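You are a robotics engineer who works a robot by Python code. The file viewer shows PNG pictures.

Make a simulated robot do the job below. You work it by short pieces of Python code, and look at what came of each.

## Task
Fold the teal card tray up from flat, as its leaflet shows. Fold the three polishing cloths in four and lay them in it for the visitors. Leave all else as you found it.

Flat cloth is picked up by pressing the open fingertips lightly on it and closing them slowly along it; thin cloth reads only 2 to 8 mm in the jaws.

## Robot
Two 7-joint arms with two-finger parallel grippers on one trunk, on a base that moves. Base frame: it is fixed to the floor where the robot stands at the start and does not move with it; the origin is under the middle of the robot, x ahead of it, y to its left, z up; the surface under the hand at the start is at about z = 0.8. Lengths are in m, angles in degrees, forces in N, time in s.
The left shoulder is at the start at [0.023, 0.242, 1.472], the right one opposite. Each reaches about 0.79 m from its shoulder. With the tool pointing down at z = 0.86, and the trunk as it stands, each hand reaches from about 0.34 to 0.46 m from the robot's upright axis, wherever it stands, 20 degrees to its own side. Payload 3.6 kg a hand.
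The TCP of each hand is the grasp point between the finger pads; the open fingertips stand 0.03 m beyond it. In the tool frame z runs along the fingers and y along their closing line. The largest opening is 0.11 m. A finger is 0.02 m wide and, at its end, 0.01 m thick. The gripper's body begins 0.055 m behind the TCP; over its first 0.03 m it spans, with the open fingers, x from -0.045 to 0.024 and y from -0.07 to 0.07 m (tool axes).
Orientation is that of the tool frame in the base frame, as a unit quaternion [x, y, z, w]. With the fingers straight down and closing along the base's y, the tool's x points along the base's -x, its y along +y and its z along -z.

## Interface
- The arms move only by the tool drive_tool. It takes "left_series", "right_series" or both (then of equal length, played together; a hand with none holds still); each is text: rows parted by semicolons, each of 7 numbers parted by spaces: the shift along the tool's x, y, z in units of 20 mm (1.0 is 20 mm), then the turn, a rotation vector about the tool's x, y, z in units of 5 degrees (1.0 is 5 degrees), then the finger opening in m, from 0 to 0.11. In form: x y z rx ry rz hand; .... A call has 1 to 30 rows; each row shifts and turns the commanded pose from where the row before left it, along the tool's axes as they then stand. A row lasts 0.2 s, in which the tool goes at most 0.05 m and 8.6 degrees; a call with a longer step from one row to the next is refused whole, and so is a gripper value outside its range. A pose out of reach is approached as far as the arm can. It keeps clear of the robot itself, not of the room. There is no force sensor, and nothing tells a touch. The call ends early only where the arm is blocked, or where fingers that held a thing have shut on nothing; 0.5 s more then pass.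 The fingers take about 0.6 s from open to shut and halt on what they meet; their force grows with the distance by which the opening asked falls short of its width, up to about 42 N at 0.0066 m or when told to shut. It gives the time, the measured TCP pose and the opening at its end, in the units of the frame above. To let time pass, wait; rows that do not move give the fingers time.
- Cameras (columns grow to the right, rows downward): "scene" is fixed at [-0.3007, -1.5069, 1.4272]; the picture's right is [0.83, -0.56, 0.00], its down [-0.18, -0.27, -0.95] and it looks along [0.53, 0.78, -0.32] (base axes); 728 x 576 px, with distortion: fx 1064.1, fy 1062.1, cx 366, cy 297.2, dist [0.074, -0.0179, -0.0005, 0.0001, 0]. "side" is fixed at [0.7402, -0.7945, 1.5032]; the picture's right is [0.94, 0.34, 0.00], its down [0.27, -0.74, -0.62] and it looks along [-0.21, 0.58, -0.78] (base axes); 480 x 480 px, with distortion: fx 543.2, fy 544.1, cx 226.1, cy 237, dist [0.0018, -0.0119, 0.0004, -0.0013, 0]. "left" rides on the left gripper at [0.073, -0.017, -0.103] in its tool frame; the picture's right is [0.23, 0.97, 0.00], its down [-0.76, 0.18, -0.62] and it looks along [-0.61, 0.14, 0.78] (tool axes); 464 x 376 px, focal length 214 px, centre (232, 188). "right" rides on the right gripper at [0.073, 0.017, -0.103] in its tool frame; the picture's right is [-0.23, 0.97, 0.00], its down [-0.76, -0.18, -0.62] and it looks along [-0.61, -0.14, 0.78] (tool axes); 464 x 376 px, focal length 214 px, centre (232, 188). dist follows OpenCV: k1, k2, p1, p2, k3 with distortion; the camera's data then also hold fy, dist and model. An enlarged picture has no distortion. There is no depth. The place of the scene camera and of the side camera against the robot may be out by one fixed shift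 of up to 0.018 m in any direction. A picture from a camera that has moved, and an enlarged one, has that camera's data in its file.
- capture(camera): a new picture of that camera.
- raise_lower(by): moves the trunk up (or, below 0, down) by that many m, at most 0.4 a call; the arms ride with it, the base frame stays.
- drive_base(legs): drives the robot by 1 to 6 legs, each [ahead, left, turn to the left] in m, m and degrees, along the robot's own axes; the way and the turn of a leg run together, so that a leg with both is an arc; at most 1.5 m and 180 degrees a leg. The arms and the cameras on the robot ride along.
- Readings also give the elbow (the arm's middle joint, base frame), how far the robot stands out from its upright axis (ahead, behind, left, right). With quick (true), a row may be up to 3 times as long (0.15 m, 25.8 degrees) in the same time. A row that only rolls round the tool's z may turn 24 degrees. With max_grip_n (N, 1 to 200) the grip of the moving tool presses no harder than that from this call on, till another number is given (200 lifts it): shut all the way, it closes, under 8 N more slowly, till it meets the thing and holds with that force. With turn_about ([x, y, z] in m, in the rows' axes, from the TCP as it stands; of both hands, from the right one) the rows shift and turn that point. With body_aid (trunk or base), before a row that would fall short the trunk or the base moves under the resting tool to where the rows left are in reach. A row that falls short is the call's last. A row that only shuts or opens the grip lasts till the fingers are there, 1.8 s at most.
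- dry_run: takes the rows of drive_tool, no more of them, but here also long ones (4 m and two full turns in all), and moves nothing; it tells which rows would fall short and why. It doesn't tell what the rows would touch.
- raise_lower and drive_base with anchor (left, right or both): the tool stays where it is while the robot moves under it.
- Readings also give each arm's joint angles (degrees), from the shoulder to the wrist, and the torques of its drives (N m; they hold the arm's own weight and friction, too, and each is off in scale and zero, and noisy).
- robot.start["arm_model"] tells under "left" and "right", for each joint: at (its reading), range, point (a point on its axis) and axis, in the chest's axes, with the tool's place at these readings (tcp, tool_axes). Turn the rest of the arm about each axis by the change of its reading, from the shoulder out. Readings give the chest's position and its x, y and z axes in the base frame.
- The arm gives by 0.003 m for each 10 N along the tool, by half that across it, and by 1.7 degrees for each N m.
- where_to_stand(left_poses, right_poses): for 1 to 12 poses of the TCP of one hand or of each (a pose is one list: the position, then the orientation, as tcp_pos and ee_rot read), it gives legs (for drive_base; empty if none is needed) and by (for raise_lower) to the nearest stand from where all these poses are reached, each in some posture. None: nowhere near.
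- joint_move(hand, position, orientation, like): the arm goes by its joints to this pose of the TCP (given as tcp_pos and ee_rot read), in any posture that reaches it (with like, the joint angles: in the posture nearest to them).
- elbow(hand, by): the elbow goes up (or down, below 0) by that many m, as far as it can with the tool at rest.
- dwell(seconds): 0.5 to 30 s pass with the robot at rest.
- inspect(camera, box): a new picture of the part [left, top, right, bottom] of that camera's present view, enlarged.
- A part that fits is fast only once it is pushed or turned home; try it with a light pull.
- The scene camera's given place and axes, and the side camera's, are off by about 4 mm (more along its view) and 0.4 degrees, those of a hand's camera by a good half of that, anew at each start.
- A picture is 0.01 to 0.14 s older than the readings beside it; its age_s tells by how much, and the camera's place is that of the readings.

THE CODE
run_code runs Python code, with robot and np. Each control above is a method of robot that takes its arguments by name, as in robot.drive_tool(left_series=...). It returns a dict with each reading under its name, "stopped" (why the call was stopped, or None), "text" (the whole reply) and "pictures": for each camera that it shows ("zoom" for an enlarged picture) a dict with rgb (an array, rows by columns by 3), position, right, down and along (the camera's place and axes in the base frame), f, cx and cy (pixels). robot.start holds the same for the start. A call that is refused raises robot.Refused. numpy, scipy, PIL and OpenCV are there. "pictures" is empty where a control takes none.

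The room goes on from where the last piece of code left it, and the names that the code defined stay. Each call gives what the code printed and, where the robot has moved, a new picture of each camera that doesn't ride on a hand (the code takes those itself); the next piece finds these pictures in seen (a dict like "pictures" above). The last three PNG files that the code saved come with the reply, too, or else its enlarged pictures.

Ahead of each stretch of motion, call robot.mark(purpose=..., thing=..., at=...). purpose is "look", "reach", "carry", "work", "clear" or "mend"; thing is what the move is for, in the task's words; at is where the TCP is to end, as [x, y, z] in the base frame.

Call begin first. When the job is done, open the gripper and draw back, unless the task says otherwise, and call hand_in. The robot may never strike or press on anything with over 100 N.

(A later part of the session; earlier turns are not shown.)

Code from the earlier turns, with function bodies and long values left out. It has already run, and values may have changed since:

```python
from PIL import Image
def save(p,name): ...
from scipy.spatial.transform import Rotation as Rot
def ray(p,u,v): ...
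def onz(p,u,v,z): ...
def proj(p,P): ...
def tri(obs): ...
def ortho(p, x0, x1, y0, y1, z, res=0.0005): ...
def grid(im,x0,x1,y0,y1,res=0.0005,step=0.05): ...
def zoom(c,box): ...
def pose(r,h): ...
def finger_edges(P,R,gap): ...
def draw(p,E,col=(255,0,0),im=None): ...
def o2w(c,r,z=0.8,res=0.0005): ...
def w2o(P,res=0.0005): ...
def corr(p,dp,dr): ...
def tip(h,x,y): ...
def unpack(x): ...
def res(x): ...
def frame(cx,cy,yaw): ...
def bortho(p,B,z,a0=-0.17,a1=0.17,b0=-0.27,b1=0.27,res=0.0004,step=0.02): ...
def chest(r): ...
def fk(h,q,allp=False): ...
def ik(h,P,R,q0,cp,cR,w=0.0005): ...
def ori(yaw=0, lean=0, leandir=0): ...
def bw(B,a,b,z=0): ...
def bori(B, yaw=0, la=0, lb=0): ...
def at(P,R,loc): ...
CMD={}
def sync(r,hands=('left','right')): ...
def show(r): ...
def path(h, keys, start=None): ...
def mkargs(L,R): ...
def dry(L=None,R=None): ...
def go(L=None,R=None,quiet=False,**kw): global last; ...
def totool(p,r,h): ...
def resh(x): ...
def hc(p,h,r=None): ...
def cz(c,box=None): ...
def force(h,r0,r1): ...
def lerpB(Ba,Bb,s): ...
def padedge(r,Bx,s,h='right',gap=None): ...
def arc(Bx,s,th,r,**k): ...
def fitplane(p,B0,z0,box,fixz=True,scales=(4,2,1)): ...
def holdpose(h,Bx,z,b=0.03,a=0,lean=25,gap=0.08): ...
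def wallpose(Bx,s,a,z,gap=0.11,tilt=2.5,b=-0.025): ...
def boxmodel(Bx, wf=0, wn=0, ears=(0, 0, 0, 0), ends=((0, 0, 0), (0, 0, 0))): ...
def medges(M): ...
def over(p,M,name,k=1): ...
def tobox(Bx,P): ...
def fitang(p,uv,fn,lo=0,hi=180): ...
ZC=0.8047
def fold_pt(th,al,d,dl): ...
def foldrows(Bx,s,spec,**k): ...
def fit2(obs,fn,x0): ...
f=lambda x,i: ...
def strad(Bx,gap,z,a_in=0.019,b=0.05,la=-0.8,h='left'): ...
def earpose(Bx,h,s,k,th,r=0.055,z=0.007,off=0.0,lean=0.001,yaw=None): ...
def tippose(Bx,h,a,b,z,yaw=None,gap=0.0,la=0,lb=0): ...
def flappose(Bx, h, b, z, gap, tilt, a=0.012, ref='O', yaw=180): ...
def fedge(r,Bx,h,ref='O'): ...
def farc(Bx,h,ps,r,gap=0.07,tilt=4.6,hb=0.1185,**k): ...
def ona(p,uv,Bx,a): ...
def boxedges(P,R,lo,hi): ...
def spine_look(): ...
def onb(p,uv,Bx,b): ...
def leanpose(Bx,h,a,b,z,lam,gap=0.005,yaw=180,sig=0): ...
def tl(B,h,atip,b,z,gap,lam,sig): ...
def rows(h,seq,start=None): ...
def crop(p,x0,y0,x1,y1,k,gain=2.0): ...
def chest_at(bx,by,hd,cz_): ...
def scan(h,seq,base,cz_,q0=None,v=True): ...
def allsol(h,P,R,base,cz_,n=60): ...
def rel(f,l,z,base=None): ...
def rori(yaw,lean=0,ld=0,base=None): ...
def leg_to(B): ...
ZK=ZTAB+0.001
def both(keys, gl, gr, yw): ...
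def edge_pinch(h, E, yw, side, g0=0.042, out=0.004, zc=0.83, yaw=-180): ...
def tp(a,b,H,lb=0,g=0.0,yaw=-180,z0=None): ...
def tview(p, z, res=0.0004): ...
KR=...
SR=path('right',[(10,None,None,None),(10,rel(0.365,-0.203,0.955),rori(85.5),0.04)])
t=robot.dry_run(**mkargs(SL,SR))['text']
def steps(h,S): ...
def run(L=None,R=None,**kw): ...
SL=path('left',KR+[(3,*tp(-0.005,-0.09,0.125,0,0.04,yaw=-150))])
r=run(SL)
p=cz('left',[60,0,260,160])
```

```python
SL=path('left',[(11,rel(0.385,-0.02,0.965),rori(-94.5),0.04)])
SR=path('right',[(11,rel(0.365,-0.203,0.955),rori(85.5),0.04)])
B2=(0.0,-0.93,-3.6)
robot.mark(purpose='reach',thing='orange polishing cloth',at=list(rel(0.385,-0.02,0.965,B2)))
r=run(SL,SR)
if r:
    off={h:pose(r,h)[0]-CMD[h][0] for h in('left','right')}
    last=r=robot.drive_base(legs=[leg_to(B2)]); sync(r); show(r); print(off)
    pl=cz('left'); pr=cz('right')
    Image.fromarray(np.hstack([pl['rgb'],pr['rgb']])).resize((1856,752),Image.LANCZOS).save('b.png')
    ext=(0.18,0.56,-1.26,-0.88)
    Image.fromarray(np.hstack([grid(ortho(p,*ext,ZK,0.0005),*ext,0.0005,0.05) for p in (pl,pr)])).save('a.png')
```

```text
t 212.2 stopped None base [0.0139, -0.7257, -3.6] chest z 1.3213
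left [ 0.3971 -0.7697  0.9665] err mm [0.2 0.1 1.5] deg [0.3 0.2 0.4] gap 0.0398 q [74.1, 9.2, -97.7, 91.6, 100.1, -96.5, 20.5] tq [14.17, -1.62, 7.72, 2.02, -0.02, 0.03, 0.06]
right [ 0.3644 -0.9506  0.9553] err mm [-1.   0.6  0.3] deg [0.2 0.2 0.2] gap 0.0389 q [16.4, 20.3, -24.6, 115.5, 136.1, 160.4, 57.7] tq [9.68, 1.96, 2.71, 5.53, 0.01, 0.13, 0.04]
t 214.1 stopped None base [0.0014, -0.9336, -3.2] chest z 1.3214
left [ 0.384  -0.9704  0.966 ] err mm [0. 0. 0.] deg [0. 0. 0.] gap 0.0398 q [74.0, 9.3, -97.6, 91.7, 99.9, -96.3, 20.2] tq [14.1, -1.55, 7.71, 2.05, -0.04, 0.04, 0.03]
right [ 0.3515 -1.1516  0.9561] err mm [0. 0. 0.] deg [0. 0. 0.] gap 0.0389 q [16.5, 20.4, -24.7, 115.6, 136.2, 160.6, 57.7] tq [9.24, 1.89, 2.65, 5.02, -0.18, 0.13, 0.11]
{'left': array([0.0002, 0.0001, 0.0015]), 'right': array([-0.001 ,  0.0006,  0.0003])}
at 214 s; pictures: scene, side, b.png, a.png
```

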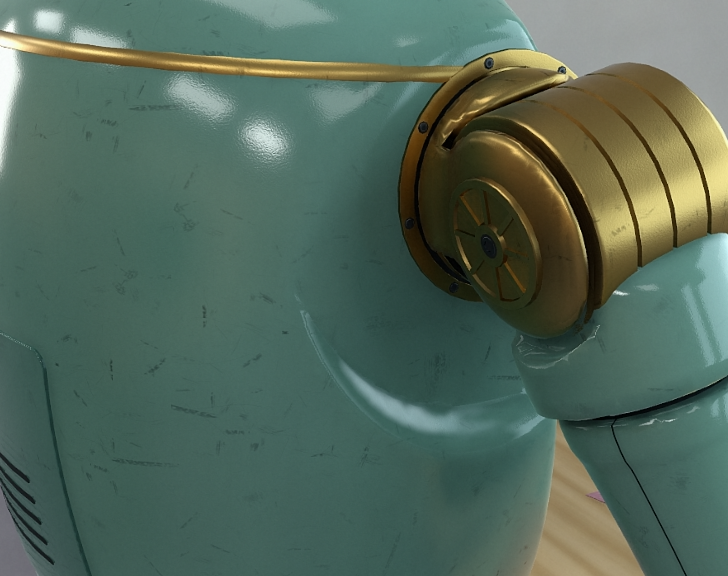

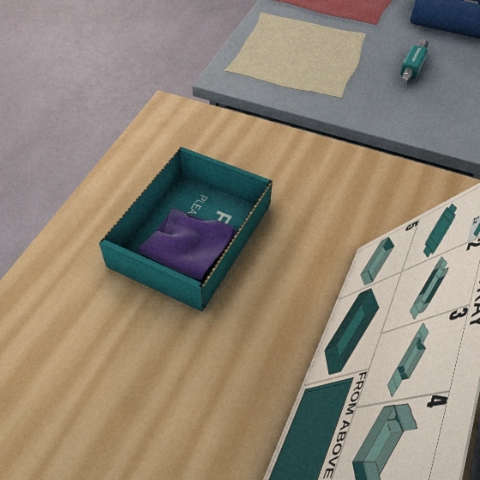

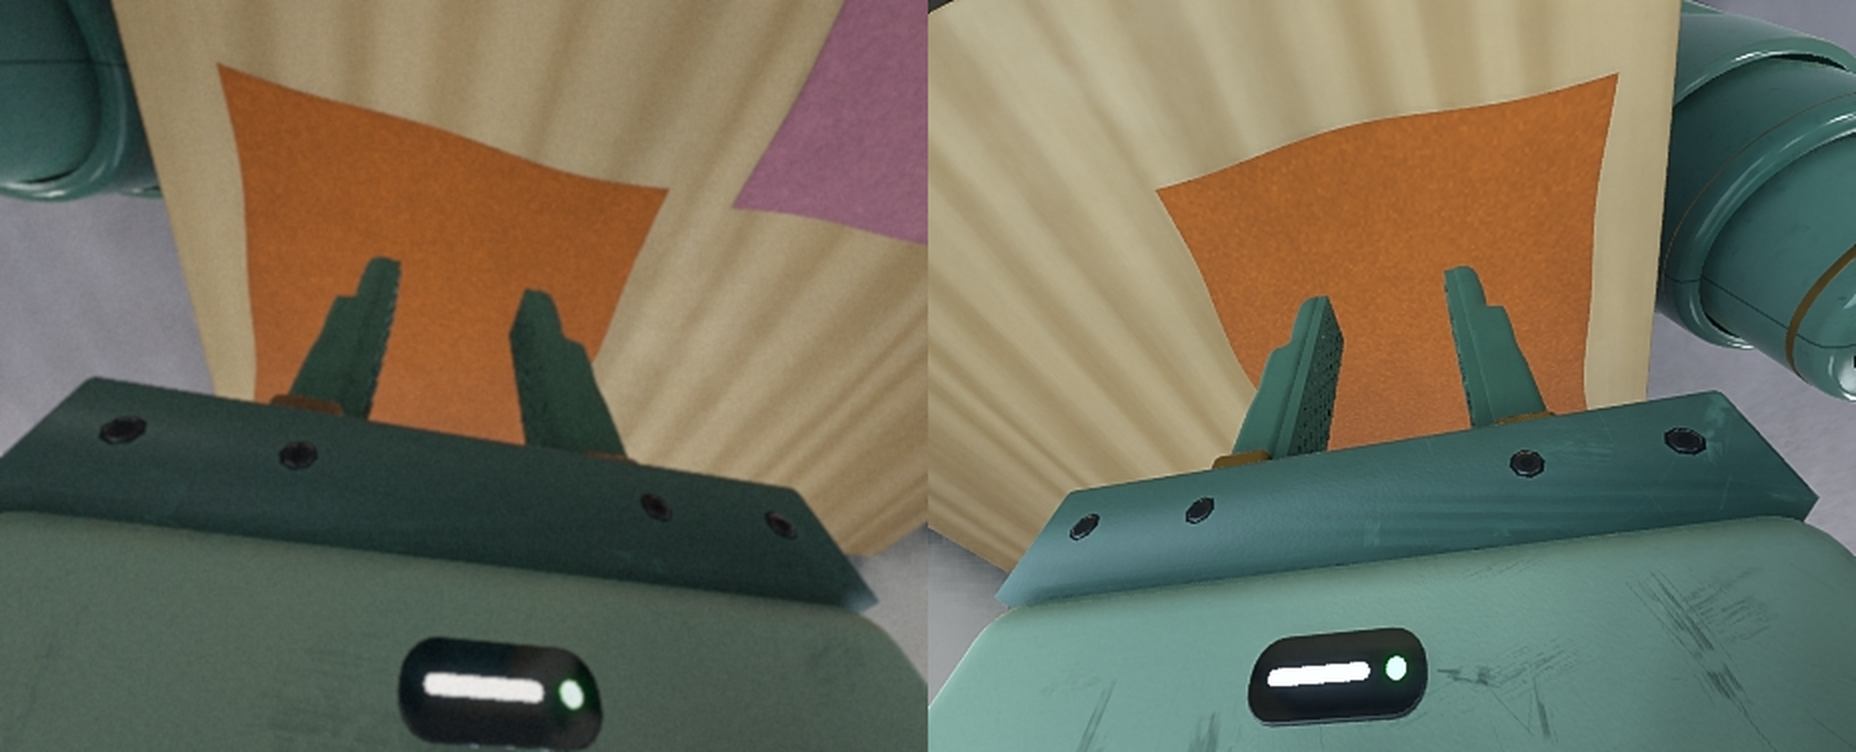

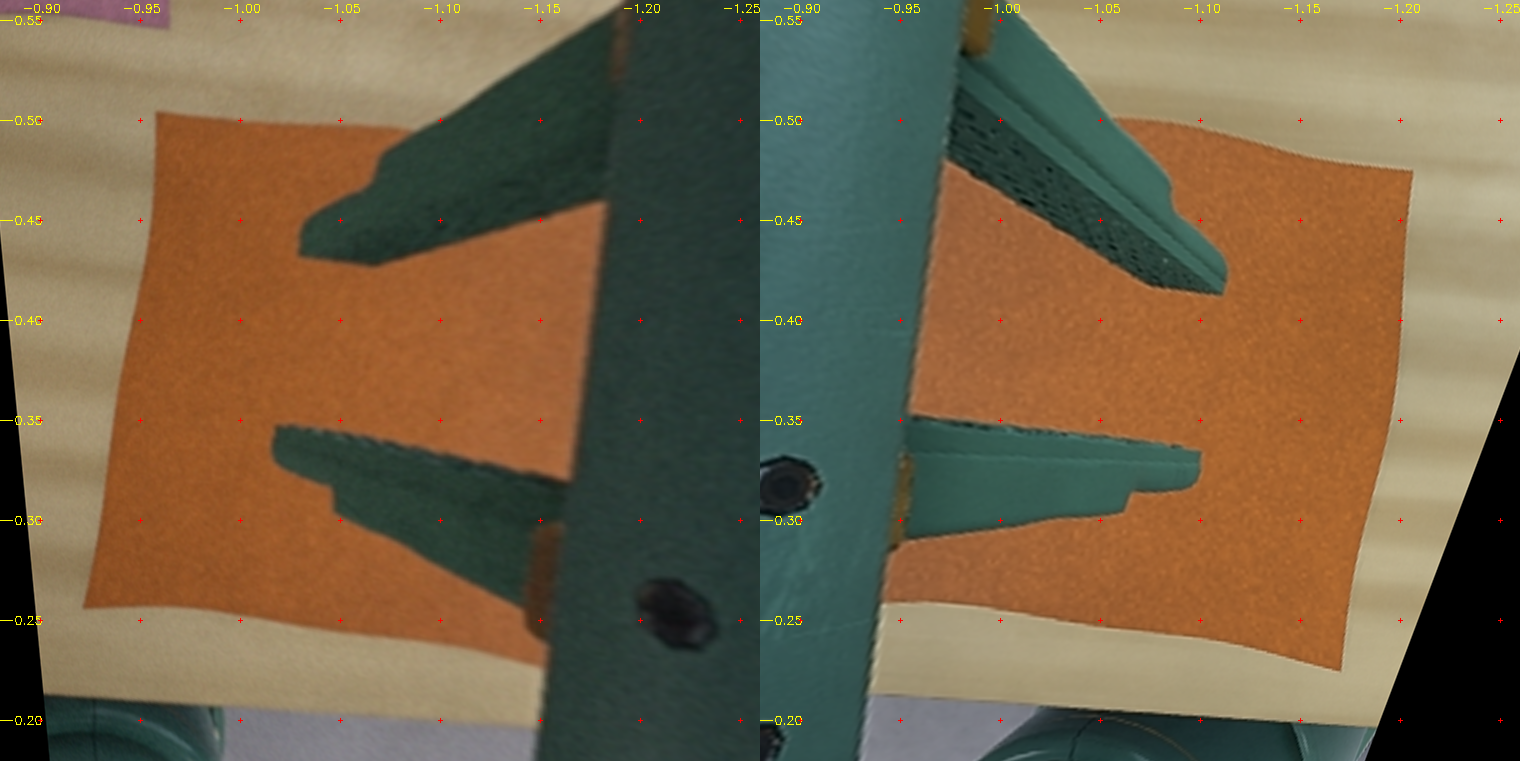

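```python
YW=-7.6
gl=np.array([0.3732,-0.9777,0.8314]); gr=np.array([0.3520,-1.1557,0.8310])
Rl=ori(-90+YW); Rr=ori(90+YW)
gs=[0.04,0.033,0.026,0.019,0.012,0.005,0.0,0.0]
SL=path('left',[(4,gl+[0,0,0.012],Rl,0.04),(2,gl,Rl,0.04)])+[(gl,Rl,g) for g in gs]
SR=path('right',[(4,gr+[0,0,0.012],Rr,0.04),(2,gr,Rr,0.04)])+[(gr,Rr,g) for g in gs]
robot.mark(purpose='reach',thing='orange polishing cloth',at=list(gl))
r=run(SL,SR)
if r:
    pl=cz('left'); pr=cz('right')
    Image.fromarray(np.hstack([pl['rgb'],pr['rgb']])).resize((1856,752),Image.LANCZOS).save('b.png')
    Image.fromarray(np.hstack([grid(ortho(p,*ext,ZK,0.0007),*ext,0.0007,0.05) for p in (pl,pr)])).save('a.png')
```

```text
t 218.6 stopped None base [0.0015, -0.9333, -3.2] chest z 1.3217
left [ 0.3728 -0.9788  0.8332] err mm [-0.4 -1.1  1.8] deg [-0.1 -0.2 -0.1] gap 0.0018 q [58.5, 3.2, -101.0, 72.2, 82.3, -82.0, 7.5] tq [12.09, -1.53, 4.9, 1.63, 0.01, -0.34, 0.04]
right [ 0.352  -1.1563  0.8328] err mm [ 0.  -0.6  1.8] deg [ 0.1 -0.2 -0.3] gap 0.0019 q [4.6, 1.8, -8.8, 97.1, 140.3, 121.5, 61.7] tq [4.92, -0.3, 0.44, 4.23, -0.23, 0.03, 0.11]
at 219 s; pictures: scene, side, b.png, a.png
```

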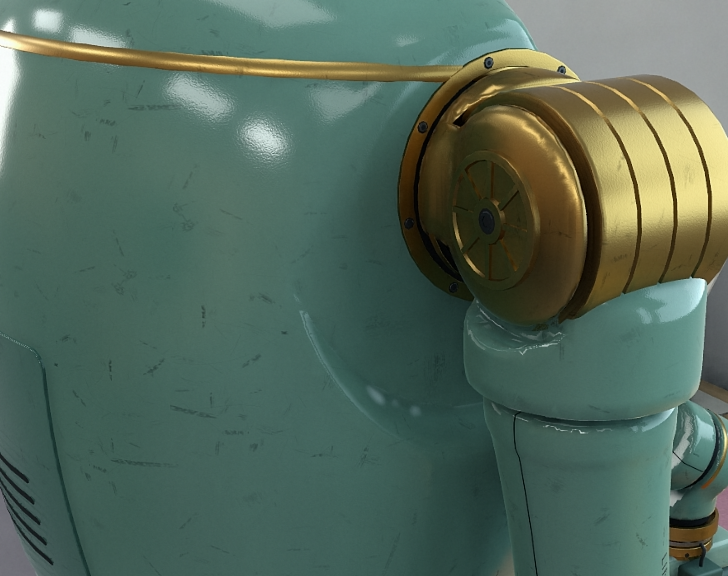

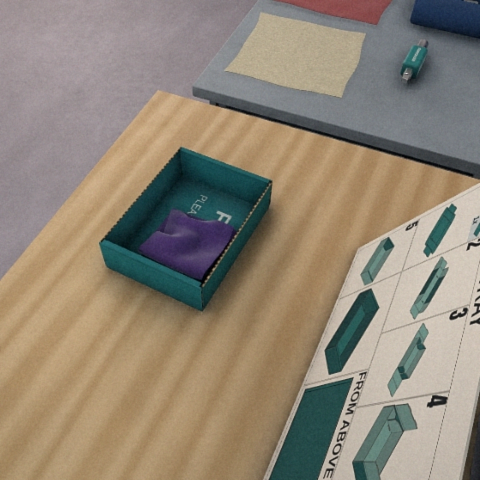

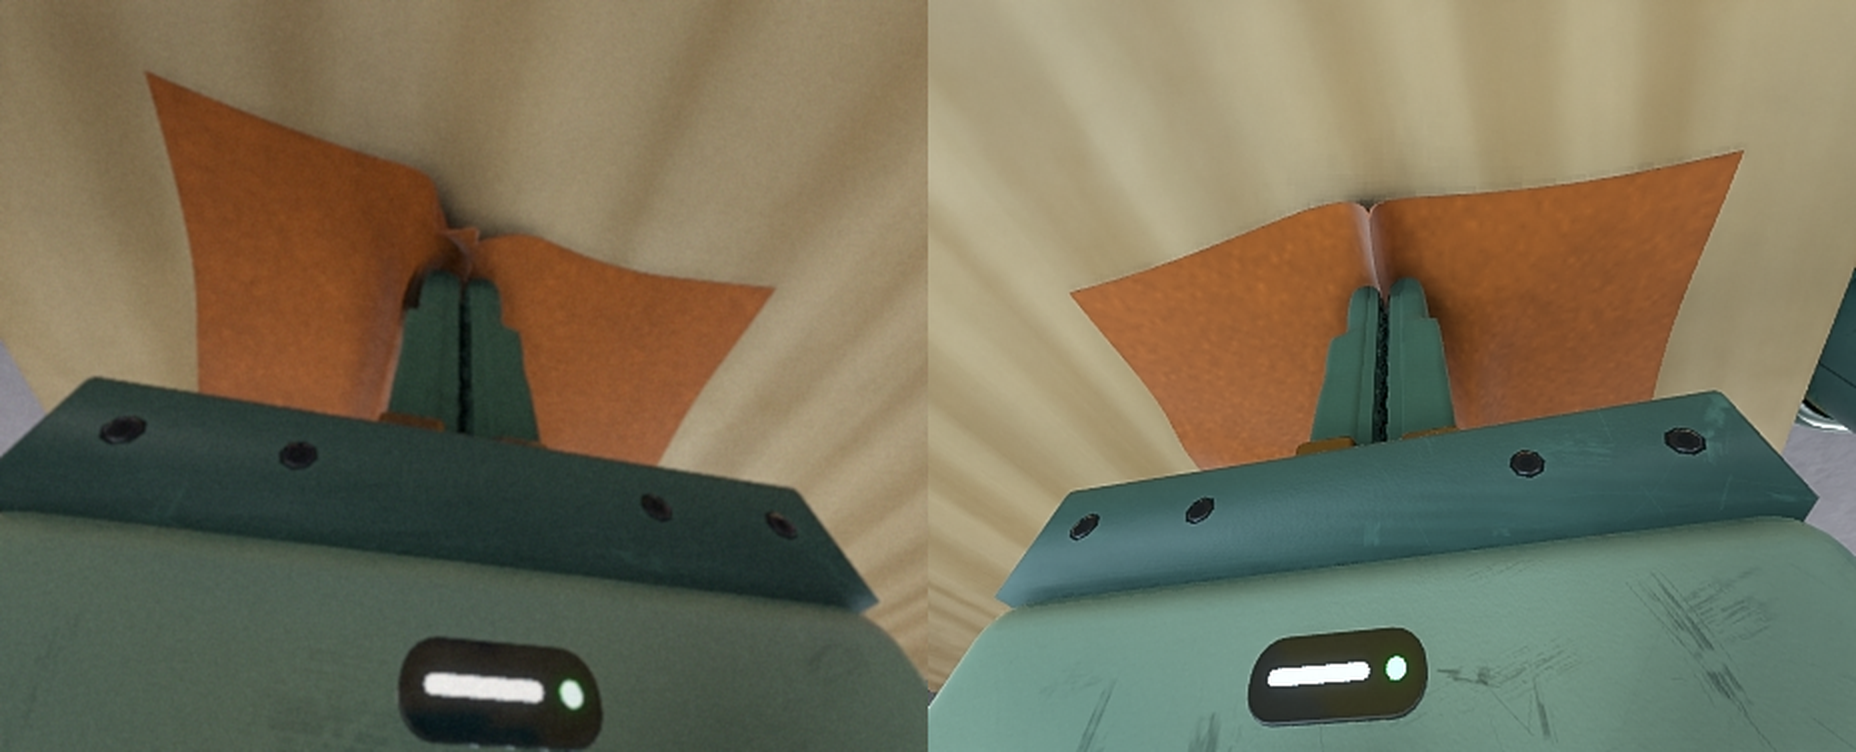

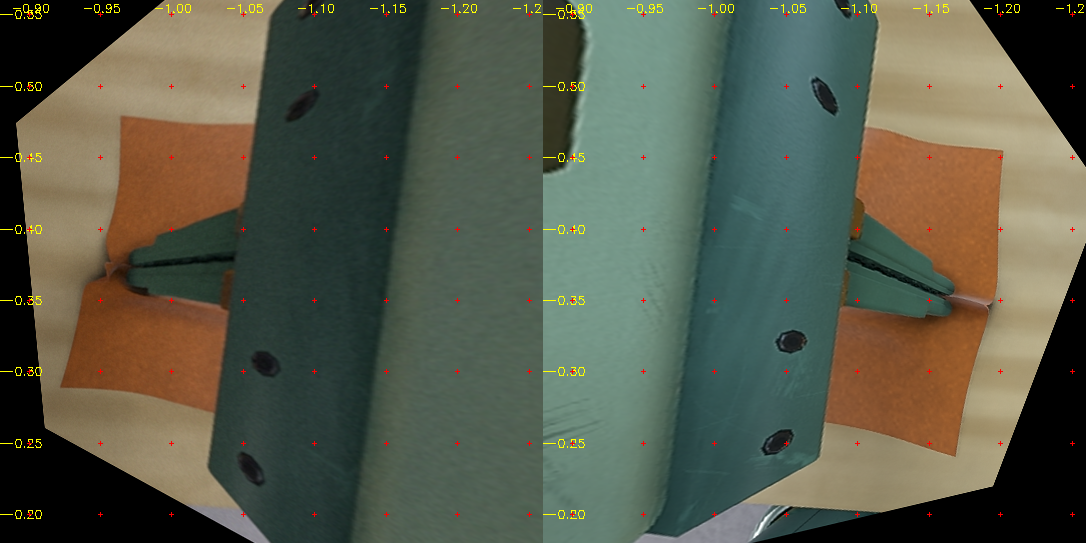

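```python
p=cz('left',[170,70,300,175]); Image.fromarray(np.clip(255*(p['rgb']/255.)**0.7,0,255).astype(np.uint8)).resize((928,752),Image.LANCZOS).save('a.png')
p=cz('right',[160,70,320,200]); Image.fromarray(np.clip(255*(p['rgb']/255.)**0.7,0,255).astype(np.uint8)).resize((928,752),Image.LANCZOS).save('b.png')
```

```text
at 219 s; pictures: a.png, b.png
```

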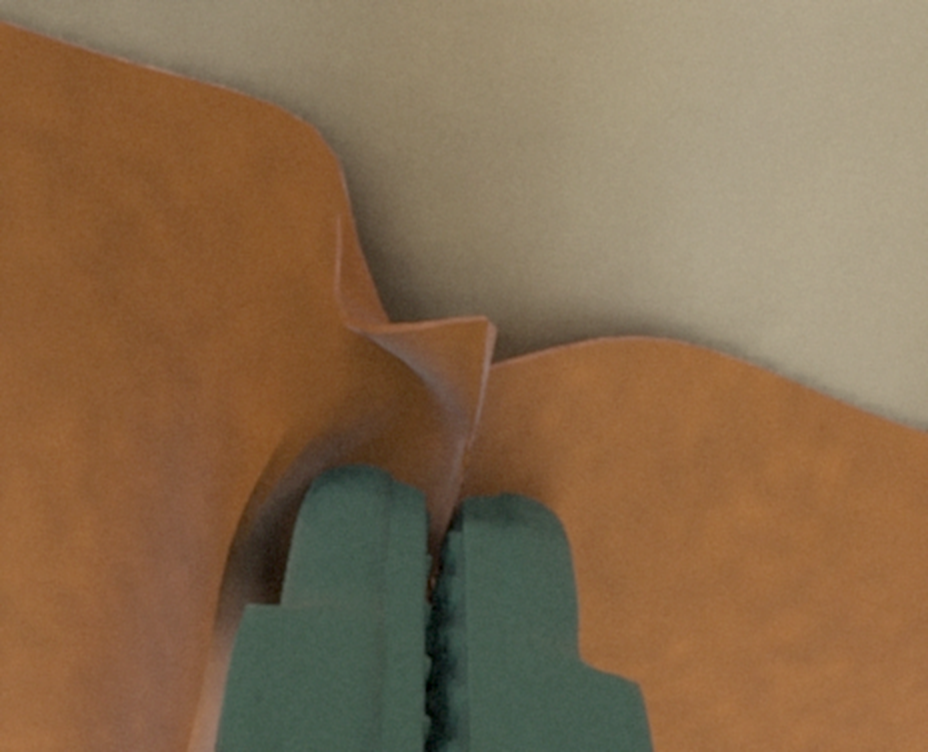

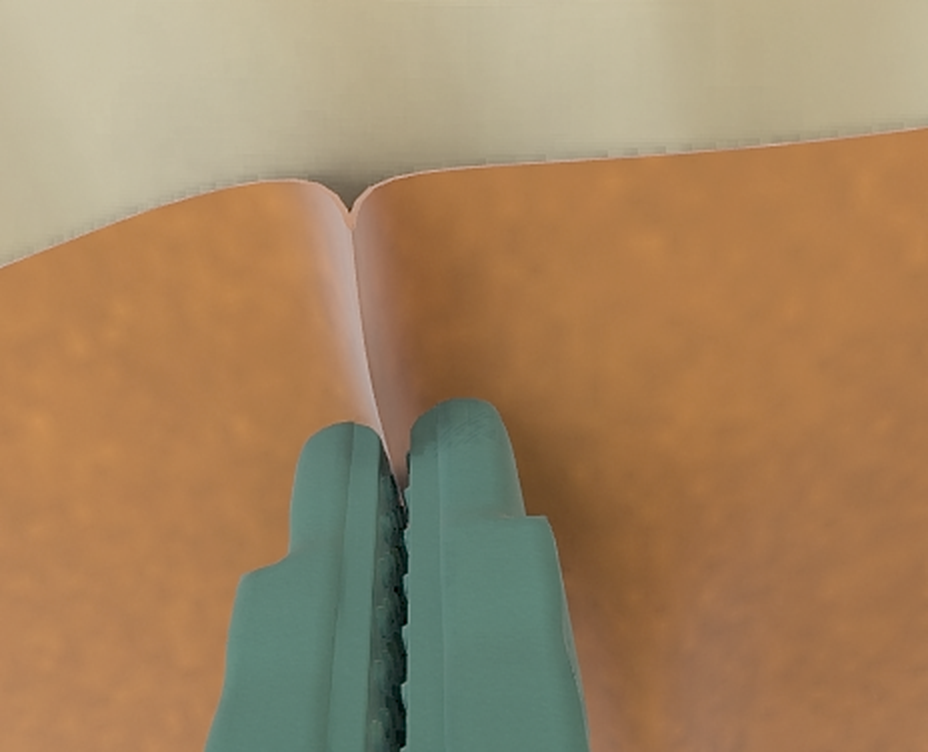

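```python
for by in (-0.70,-0.67):
    base=(0.018,by,-3.6); print(base)
    for yaw in (-180,0):
        seq=[((0.43,-0.70,0.88),ori(-93)),((0.43,-0.70,0.833),ori(yaw-4)),tp(0,-0.1,0.31,yaw=yaw)[:2],tp(0,0.09,0.26,yaw=yaw)[:2],tp(0,-0.04,0.12,yaw=yaw)[:2],tp(0,0.05,0.025,4,yaw=yaw)[:2],tp(0,0.075,0.035,0,yaw=yaw)[:2]]
        scan('left',seq,base,1.322)
    R=ori(-93,30,165); scan('left',[(at(np.array([0.58,-0.745,0.803]),R,[0,0,0.03]),R)],base,1.322)
    R=ori(87,25,180); scan('right',[(at(np.array([0.58,-0.935,0.803]),R,[0,0,0.03]),R)],base,1.322)
```

```text
(0.018, -0.7, -3.6)
left [ 0.43 -0.7   0.88] err 0.0 [ 65.  12. -98.  81.  89. -86.  10.] elbow [ 0.35 -0.44  1.17]
left [ 0.43  -0.7    0.833] err 0.0 [  62.    9. -102.   72.   85.  -78.  -86.] elbow [ 0.34 -0.46  1.15]
left [ 0.474 -0.389  1.145] err 0.0 [  95.   65.  -89.  107.  128. -112. -105.] elbow [ 0.25 -0.2   1.32]
left [ 0.5   -0.201  1.095] err 0.0 [  86.   73.  -87.   80.  121. -103. -146.] elbow [ 0.21 -0.18  1.31]
left [ 0.482 -0.33   0.955] err 0.0 [  71.   63.  -92.   91.  102.  -81. -131.] elbow [ 0.25 -0.21  1.26]
left [ 0.495 -0.238  0.86 ] err 0.0 [  58.   56.  -86.   58.  110.  -67. -166.] elbow [ 0.25 -0.23  1.21]
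left [ 0.498 -0.216  0.87 ] err 0.0 [  59.   57.  -87.   58.  107.  -68. -165.] elbow [ 0.25 -0.23  1.21]
left [ 0.43 -0.7   0.88] err 0.0 [ 65.  12. -98.  81.  89. -86.  10.] elbow [ 0.35 -0.44  1.17]
left [ 0.43  -0.7    0.833] err 0.0 [ 58.  10. -95.  72.  82. -83.  93.] elbow [ 0.33 -0.45  1.14]
left [ 0.474 -0.389  1.145] err 0.0 [  89.   65.  -82.  107.  128. -116.   77.] elbow [ 0.25 -0.2   1.31]
left [ 0.5   -0.201  1.095] err 0.0 [  81.   73.  -80.   80.  120. -106.   35.] elbow [ 0.21 -0.18  1.3 ]
left [ 0.482 -0.33   0.955] err 0.0 [ 66.  63. -85.  91. 101. -84.  49.] elbow [ 0.24 -0.21  1.25]
left [ 0.495 -0.238  0.86 ] err 0.0 [ 54.  56. -80.  58. 107. -70.  15.] elbow [ 0.25 -0.23  1.2 ]
left [ 0.498 -0.216  0.87 ] err 0.0 [ 56.  57. -81.  58. 104. -71.  16.] elbow [ 0.25 -0.23  1.21]
left [ 0.566 -0.741  0.829] err 0.0 [  61.   -2. -105.   46.   54.  -49.    2.] elbow [ 0.33 -0.52  1.15]
right [ 0.567 -0.935  0.83 ] err 0.0 [ 28.  -5.   1.  62. 156.  72.  71.] elbow [ 0.2  -0.93  1.05]
(0.018, -0.67, -3.6)
left [ 0.43 -0.7   0.88] err 0.0 [ 65.   7. -98.  76.  89. -87.  11.] elbow [ 0.35 -0.44  1.17]
left [ 0.43  -0.7    0.833] err 0.0 [  61.    4. -101.   66.   86.  -79.  -87.] elbow [ 0.34 -0.46  1.15]
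left [ 0.474 -0.389  1.145] err 0.0 [  96.   61.  -90.  108.  128. -111. -101.] elbow [ 0.27 -0.18  1.33]
left [ 0.5   -0.201  1.095] err 0.0 [  87.   72.  -88.   85.  121. -103. -140.] elbow [ 0.22 -0.15  1.31]
left [ 0.482 -0.33   0.955] err 0.0 [  72.   61.  -93.   94.  101.  -82. -126.] elbow [ 0.26 -0.18  1.25]
left [ 0.495 -0.238  0.86 ] err 0.0 [  59.   56.  -88.   63.  107.  -67. -160.] elbow [ 0.26 -0.2   1.21]
left [ 0.498 -0.216  0.87 ] err 0.0 [  60.   57.  -89.   64.  104.  -68. -158.] elbow [ 0.25 -0.2   1.21]
left [ 0.43 -0.7   0.88] err 0.0 [ 65.   7. -98.  76.  89. -87.  11.] elbow [ 0.35 -0.44  1.17]
left [ 0.43  -0.7    0.833] err 0.0 [ 58.   4. -95.  66.  83. -83.  93.] elbow [ 0.33 -0.45  1.14]
left [ 0.474 -0.389  1.145] err 0.0 [  91.   61.  -84.  108.  128. -115.   81.] elbow [ 0.27 -0.18  1.32]
left [ 0.5   -0.201  1.095] err 0.0 [  82.   72.  -82.   85.  120. -105.   41.] elbow [ 0.22 -0.15  1.3 ]
left [ 0.482 -0.33   0.955] err 0.0 [ 67.  61. -87.  94. 100. -84.  55.] elbow [ 0.25 -0.18  1.24]
left [ 0.495 -0.238  0.86 ] err 0.0 [ 55.  56. -82.  63. 105. -69.  21.] elbow [ 0.25 -0.2   1.2 ]
left [ 0.498 -0.216  0.87 ] err 0.0 [ 57.  57. -83.  64. 102. -70.  23.] elbow [ 0.25 -0.2   1.21]
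left [ 0.566 -0.741  0.829] err 0.0 [  61.  -10. -107.   36.   58.  -46.   -1.] elbow [ 0.32 -0.53  1.15]
right [ 0.567 -0.935  0.83 ] err 0.0 [ 28.  -2.   3.  62. 159.  72.  67.] elbow [ 0.2  -0.91  1.05]
at 219 s; pictures: none, as the robot has not moved
```

```python
K1=[(2,-0.002,0.03,0,0),(3,-0.012,0.10,0,0),(2,-0.018,0.123,0,0)]
SL,SR=both(K1,gl,gr,YW)
robot.mark(purpose='work',thing='orange polishing cloth, first fold',at=list(SL[-1][0]))
r=run(SL,SR)
if r:
    pl=cz('left',[150,20,330,170]); pr=cz('right',[140,20,320,170])
    Image.fromarray(np.hstack([pl['rgb'],pr['rgb']])).resize((1856,752),Image.LANCZOS).save('b.png')
```

```text
t 220.5 stopped None base [0.0014, -0.9332, -3.2] chest z 1.3216
left [ 0.3555 -0.9762  0.9567] err mm [ 0.1 -0.9  0.7] deg [-0.1 -0.2 -0.1] gap 0.0018 q [72.0, 8.8, -98.8, 95.8, 96.8, -96.7, 25.5] tq [13.85, -1.04, 6.67, 2.09, 0.0, -0.43, 0.1]
right [ 0.3338 -1.1541  0.9558] err mm [-0.4 -0.8 -0.2] deg [ 0.4 -0.1 -0.3] gap 0.0019 q [12.9, 20.7, -23.3, 119.5, 133.4, 162.4, 55.9] tq [8.45, 2.67, 3.21, 4.96, -0.27, -0.06, 0.02]
at 221 s; pictures: scene, side, b.png
```

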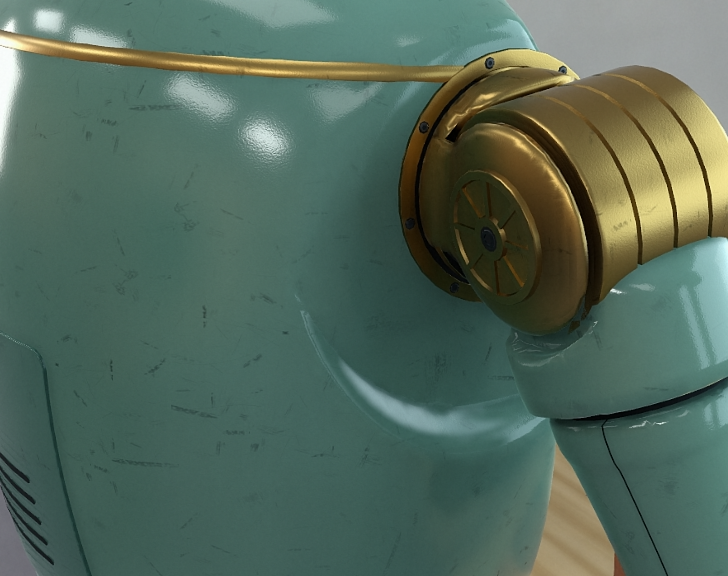

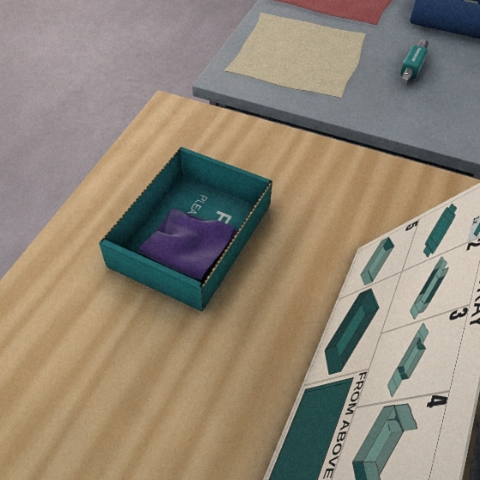

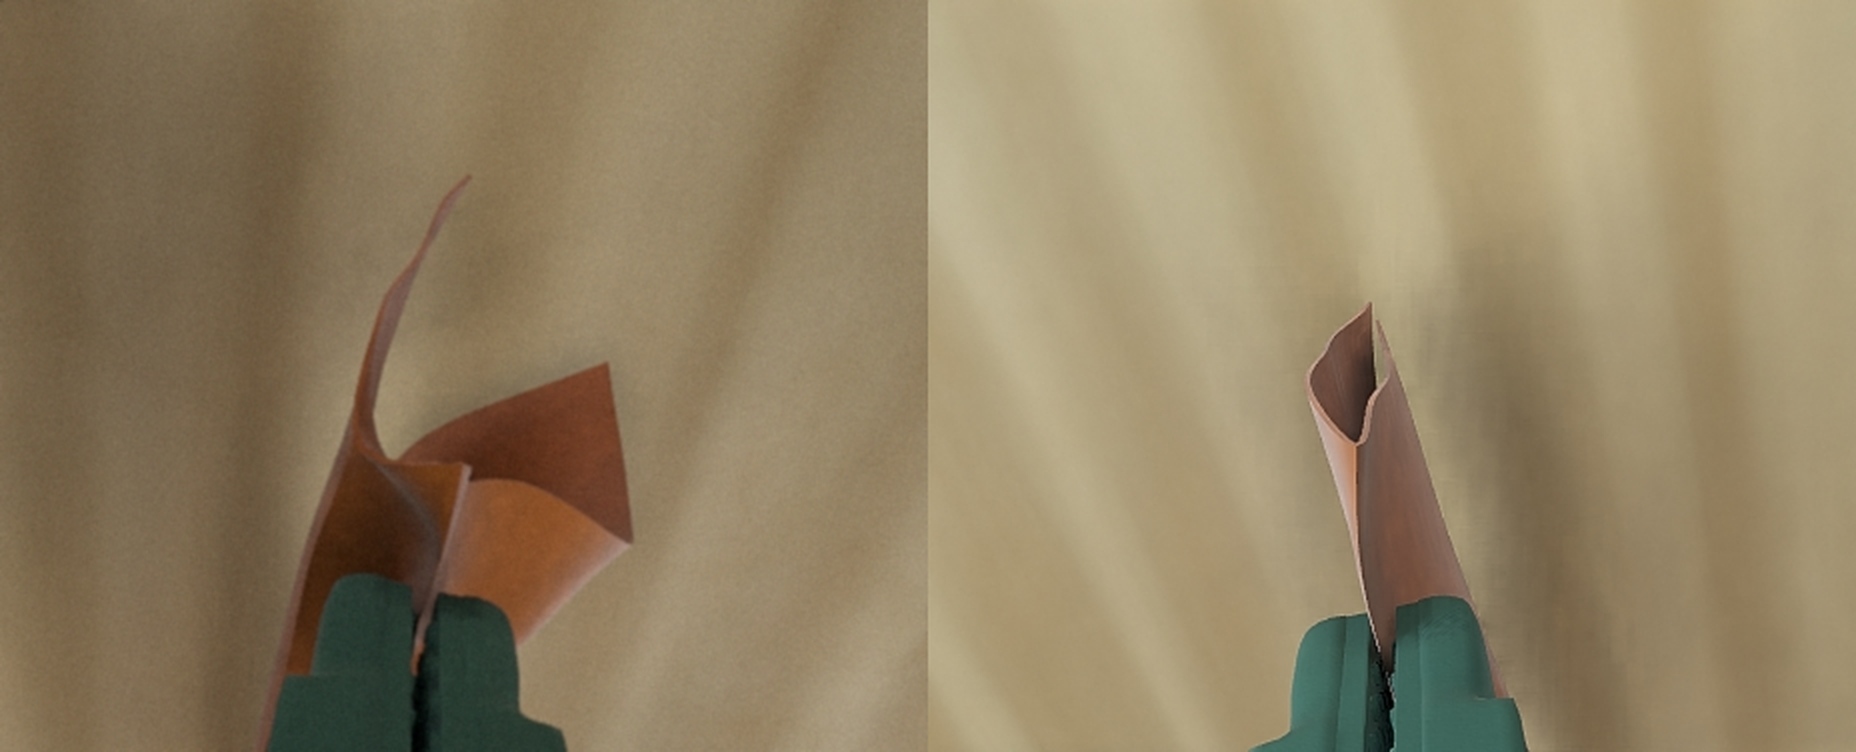

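```python
B3=(0.017,-0.685,-3.2)
robot.mark(purpose='carry',thing='orange polishing cloth',at=list(rel(0.356,-0.023,0.957,B3)))
last=r=robot.drive_base(legs=[leg_to(B3)]); sync(r); show(r)
pl=cz('left'); pr=cz('right')
Image.fromarray(np.hstack([pl['rgb'],pr['rgb']])).resize((1856,752),Image.LANCZOS).save('b.png')
save(cz('scene',[340,330,728,576]),'a.png')
```

```text
t 223.3 stopped None base [0.0169, -0.6805, -3.2] chest z 1.3217
left [ 0.372  -0.7262  0.9561] err mm [0. 0. 0.] deg [0. 0. 0.] gap 0.0018 q [71.9, 8.9, -98.9, 95.9, 96.7, -96.6, 25.5] tq [13.59, -0.94, 7.17, 2.06, -0.07, -0.27, 0.05]
right [ 0.3509 -0.904   0.9559] err mm [0. 0. 0.] deg [0. 0. 0.] gap 0.0019 q [13.0, 20.8, -23.5, 119.5, 133.4, 162.5, 55.9] tq [8.45, 3.0, 2.82, 5.2, -0.44, -0.03, 0.11]
at 224 s; pictures: scene, side, b.png, a.png
```

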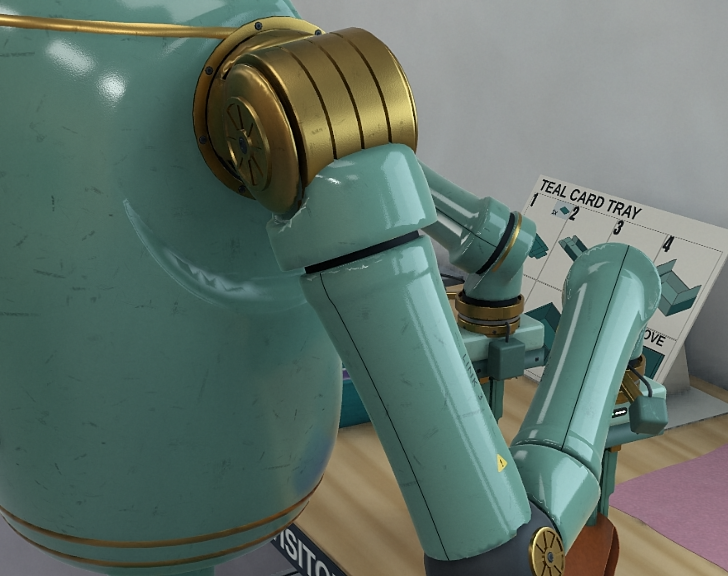

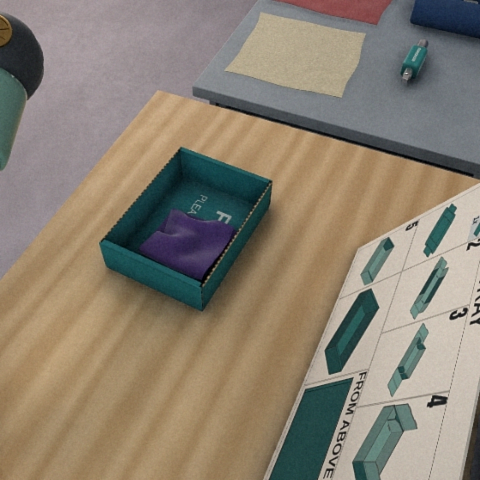

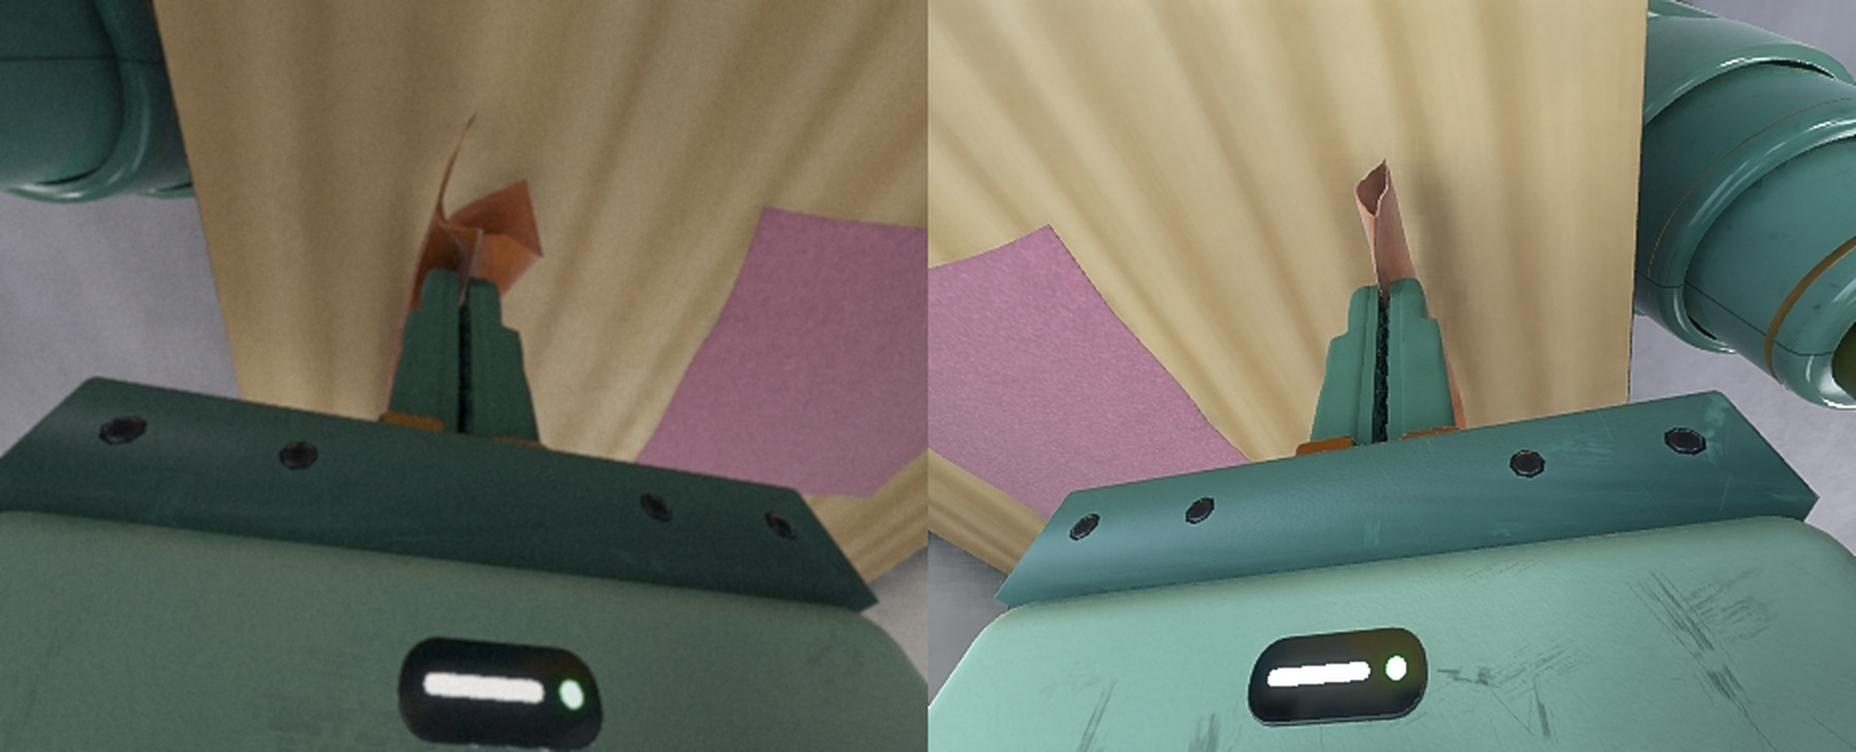

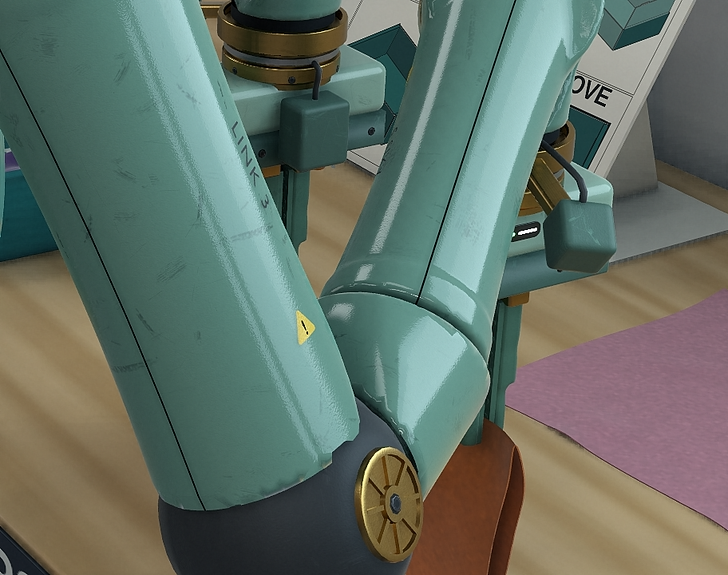

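```python
ey=Rot.from_euler('z',YW,degrees=True).apply([0,1,0])
gl2=CMD['left'][0]+ey*0.05; gr2=CMD['right'][0]+ey*0.05
K2=[(3,0.0,0.119,0,0),(1,0.010,0.107,0,0),(2,0.042,0.094,2,0),(2,0.078,0.070,5,0),(2,0.112,0.039,8,0),(2,0.135,0.013,10,0),(1,0.141,0.007,10,0)]
K3=[(1,0.145,0.009,8,0.014),(1,0.154,0.011,5,0.028),(1,0.163,0.022,1,0.04),(1,0.158,0.05,0,0.042)]
SL,SR=both(K2+K3,gl2,gr2,YW); dry(SL,SR)
SL,SR=both(K2,gl2,gr2,YW)
robot.mark(purpose='work',thing='orange polishing cloth, first fold',at=list(SL[-1][0]))
r=run(SL,SR)
if r:
    pl=cz('left'); pr=cz('right')
    Image.fromarray(np.hstack([pl['rgb'],pr['rgb']])).resize((1856,752),Image.LANCZOS).save('b.png')
    ext=(0.32,0.60,-0.95,-0.61)
    Image.fromarray(np.hstack([grid(ortho(p,*ext,ZK,0.0006),*ext,0.0006,0.05) for p in (pl,pr)])).save('c.png')
    save(cz('scene',[400,400,728,576]),'a.png')
```

```text
left hand would fall short: row 12, 13 (row 12: the arm is stretched; short by 0.009 m and 1.0 degrees; another posture of the arm reaches the last pose; with body_aid the robot looks for a place from which the rows are in reach)
left hand would fall short: row 12, 13 (row 12: the arm is stretched; short by 0.009 m and 1.0 degrees; the last pose is in reach with the trunk moved by -0.15 m; with body_aid the robot looks for a place from which the rows are in reach)
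at 224 s; pictures: scene, side
```

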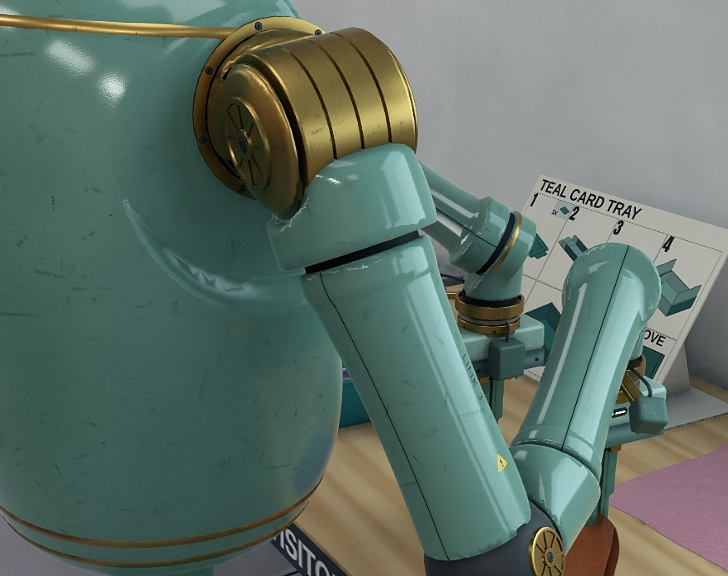

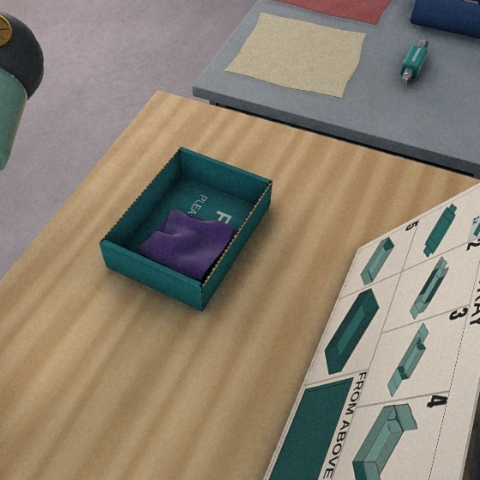

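```python
sp=np.linalg.norm((CMD['left'][0]-CMD['right'][0])[:2]); YW=-3.2
ey=Rot.from_euler('z',YW,degrees=True).apply([0,1,0]); c=np.array([0.345,-0.745,0])
gl2=c+ey*sp/2; gr2=c-ey*sp/2
K2=[(4,0.0,0.120,0,0),(1,0.008,0.108,0,0),(2,0.040,0.095,2,0),(2,0.077,0.070,5,0),(2,0.112,0.039,8,0),(2,0.135,0.013,11,0),(1,0.141,0.007,11,0)]
K3=[(1,0.145,0.009,9,0.014),(1,0.154,0.011,6,0.028),(1,0.163,0.022,2,0.04),(1,0.158,0.05,0,0.042)]
SL,SR=both(K2+K3,gl2,gr2,YW); dry(SL,SR)
SL,SR=both(K2,gl2,gr2,YW)
robot.mark(purpose='work',thing='orange polishing cloth, first fold',at=list(SL[-1][0]))
r=run(SL,SR)
if r:
    pl=cz('left'); pr=cz('right')
    Image.fromarray(np.hstack([pl['rgb'],pr['rgb']])).resize((1856,752),Image.LANCZOS).save('b.png')
    ext=(0.30,0.58,-0.92,-0.58)
    Image.fromarray(np.hstack([grid(ortho(p,*ext,ZK,0.0006),*ext,0.0006,0.05) for p in (pl,pr)])).save('c.png')
    save(cz('scene',[380,400,708,576]),'a.png')
```

```text
every row is in reach
t 227.7 stopped None base [0.0169, -0.6809, -3.2] chest z 1.3213
left [ 0.4964 -0.6645  0.8398] err mm [-0.1 -0.7  0.4] deg [ 0.2 -0.1  0.1] gap 0.0018 q [61.2, -2.0, -90.2, 36.0, 102.3, -87.5, -24.1] tq [16.47, -1.73, 4.02, 1.13, -0.01, -0.34, 0.09]
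right [ 0.4859 -0.8428  0.8399] err mm [-0.6 -0.2  0.5] deg [ 0.3 -0.2  0.2] gap 0.0019 q [36.6, -8.5, -8.6, 50.9, 140.5, 117.9, 61.9] tq [13.87, -2.19, -0.25, 5.9, -0.23, 0.15, 0.07]
at 228 s; pictures: scene, side, b.png, c.png, a.png
```

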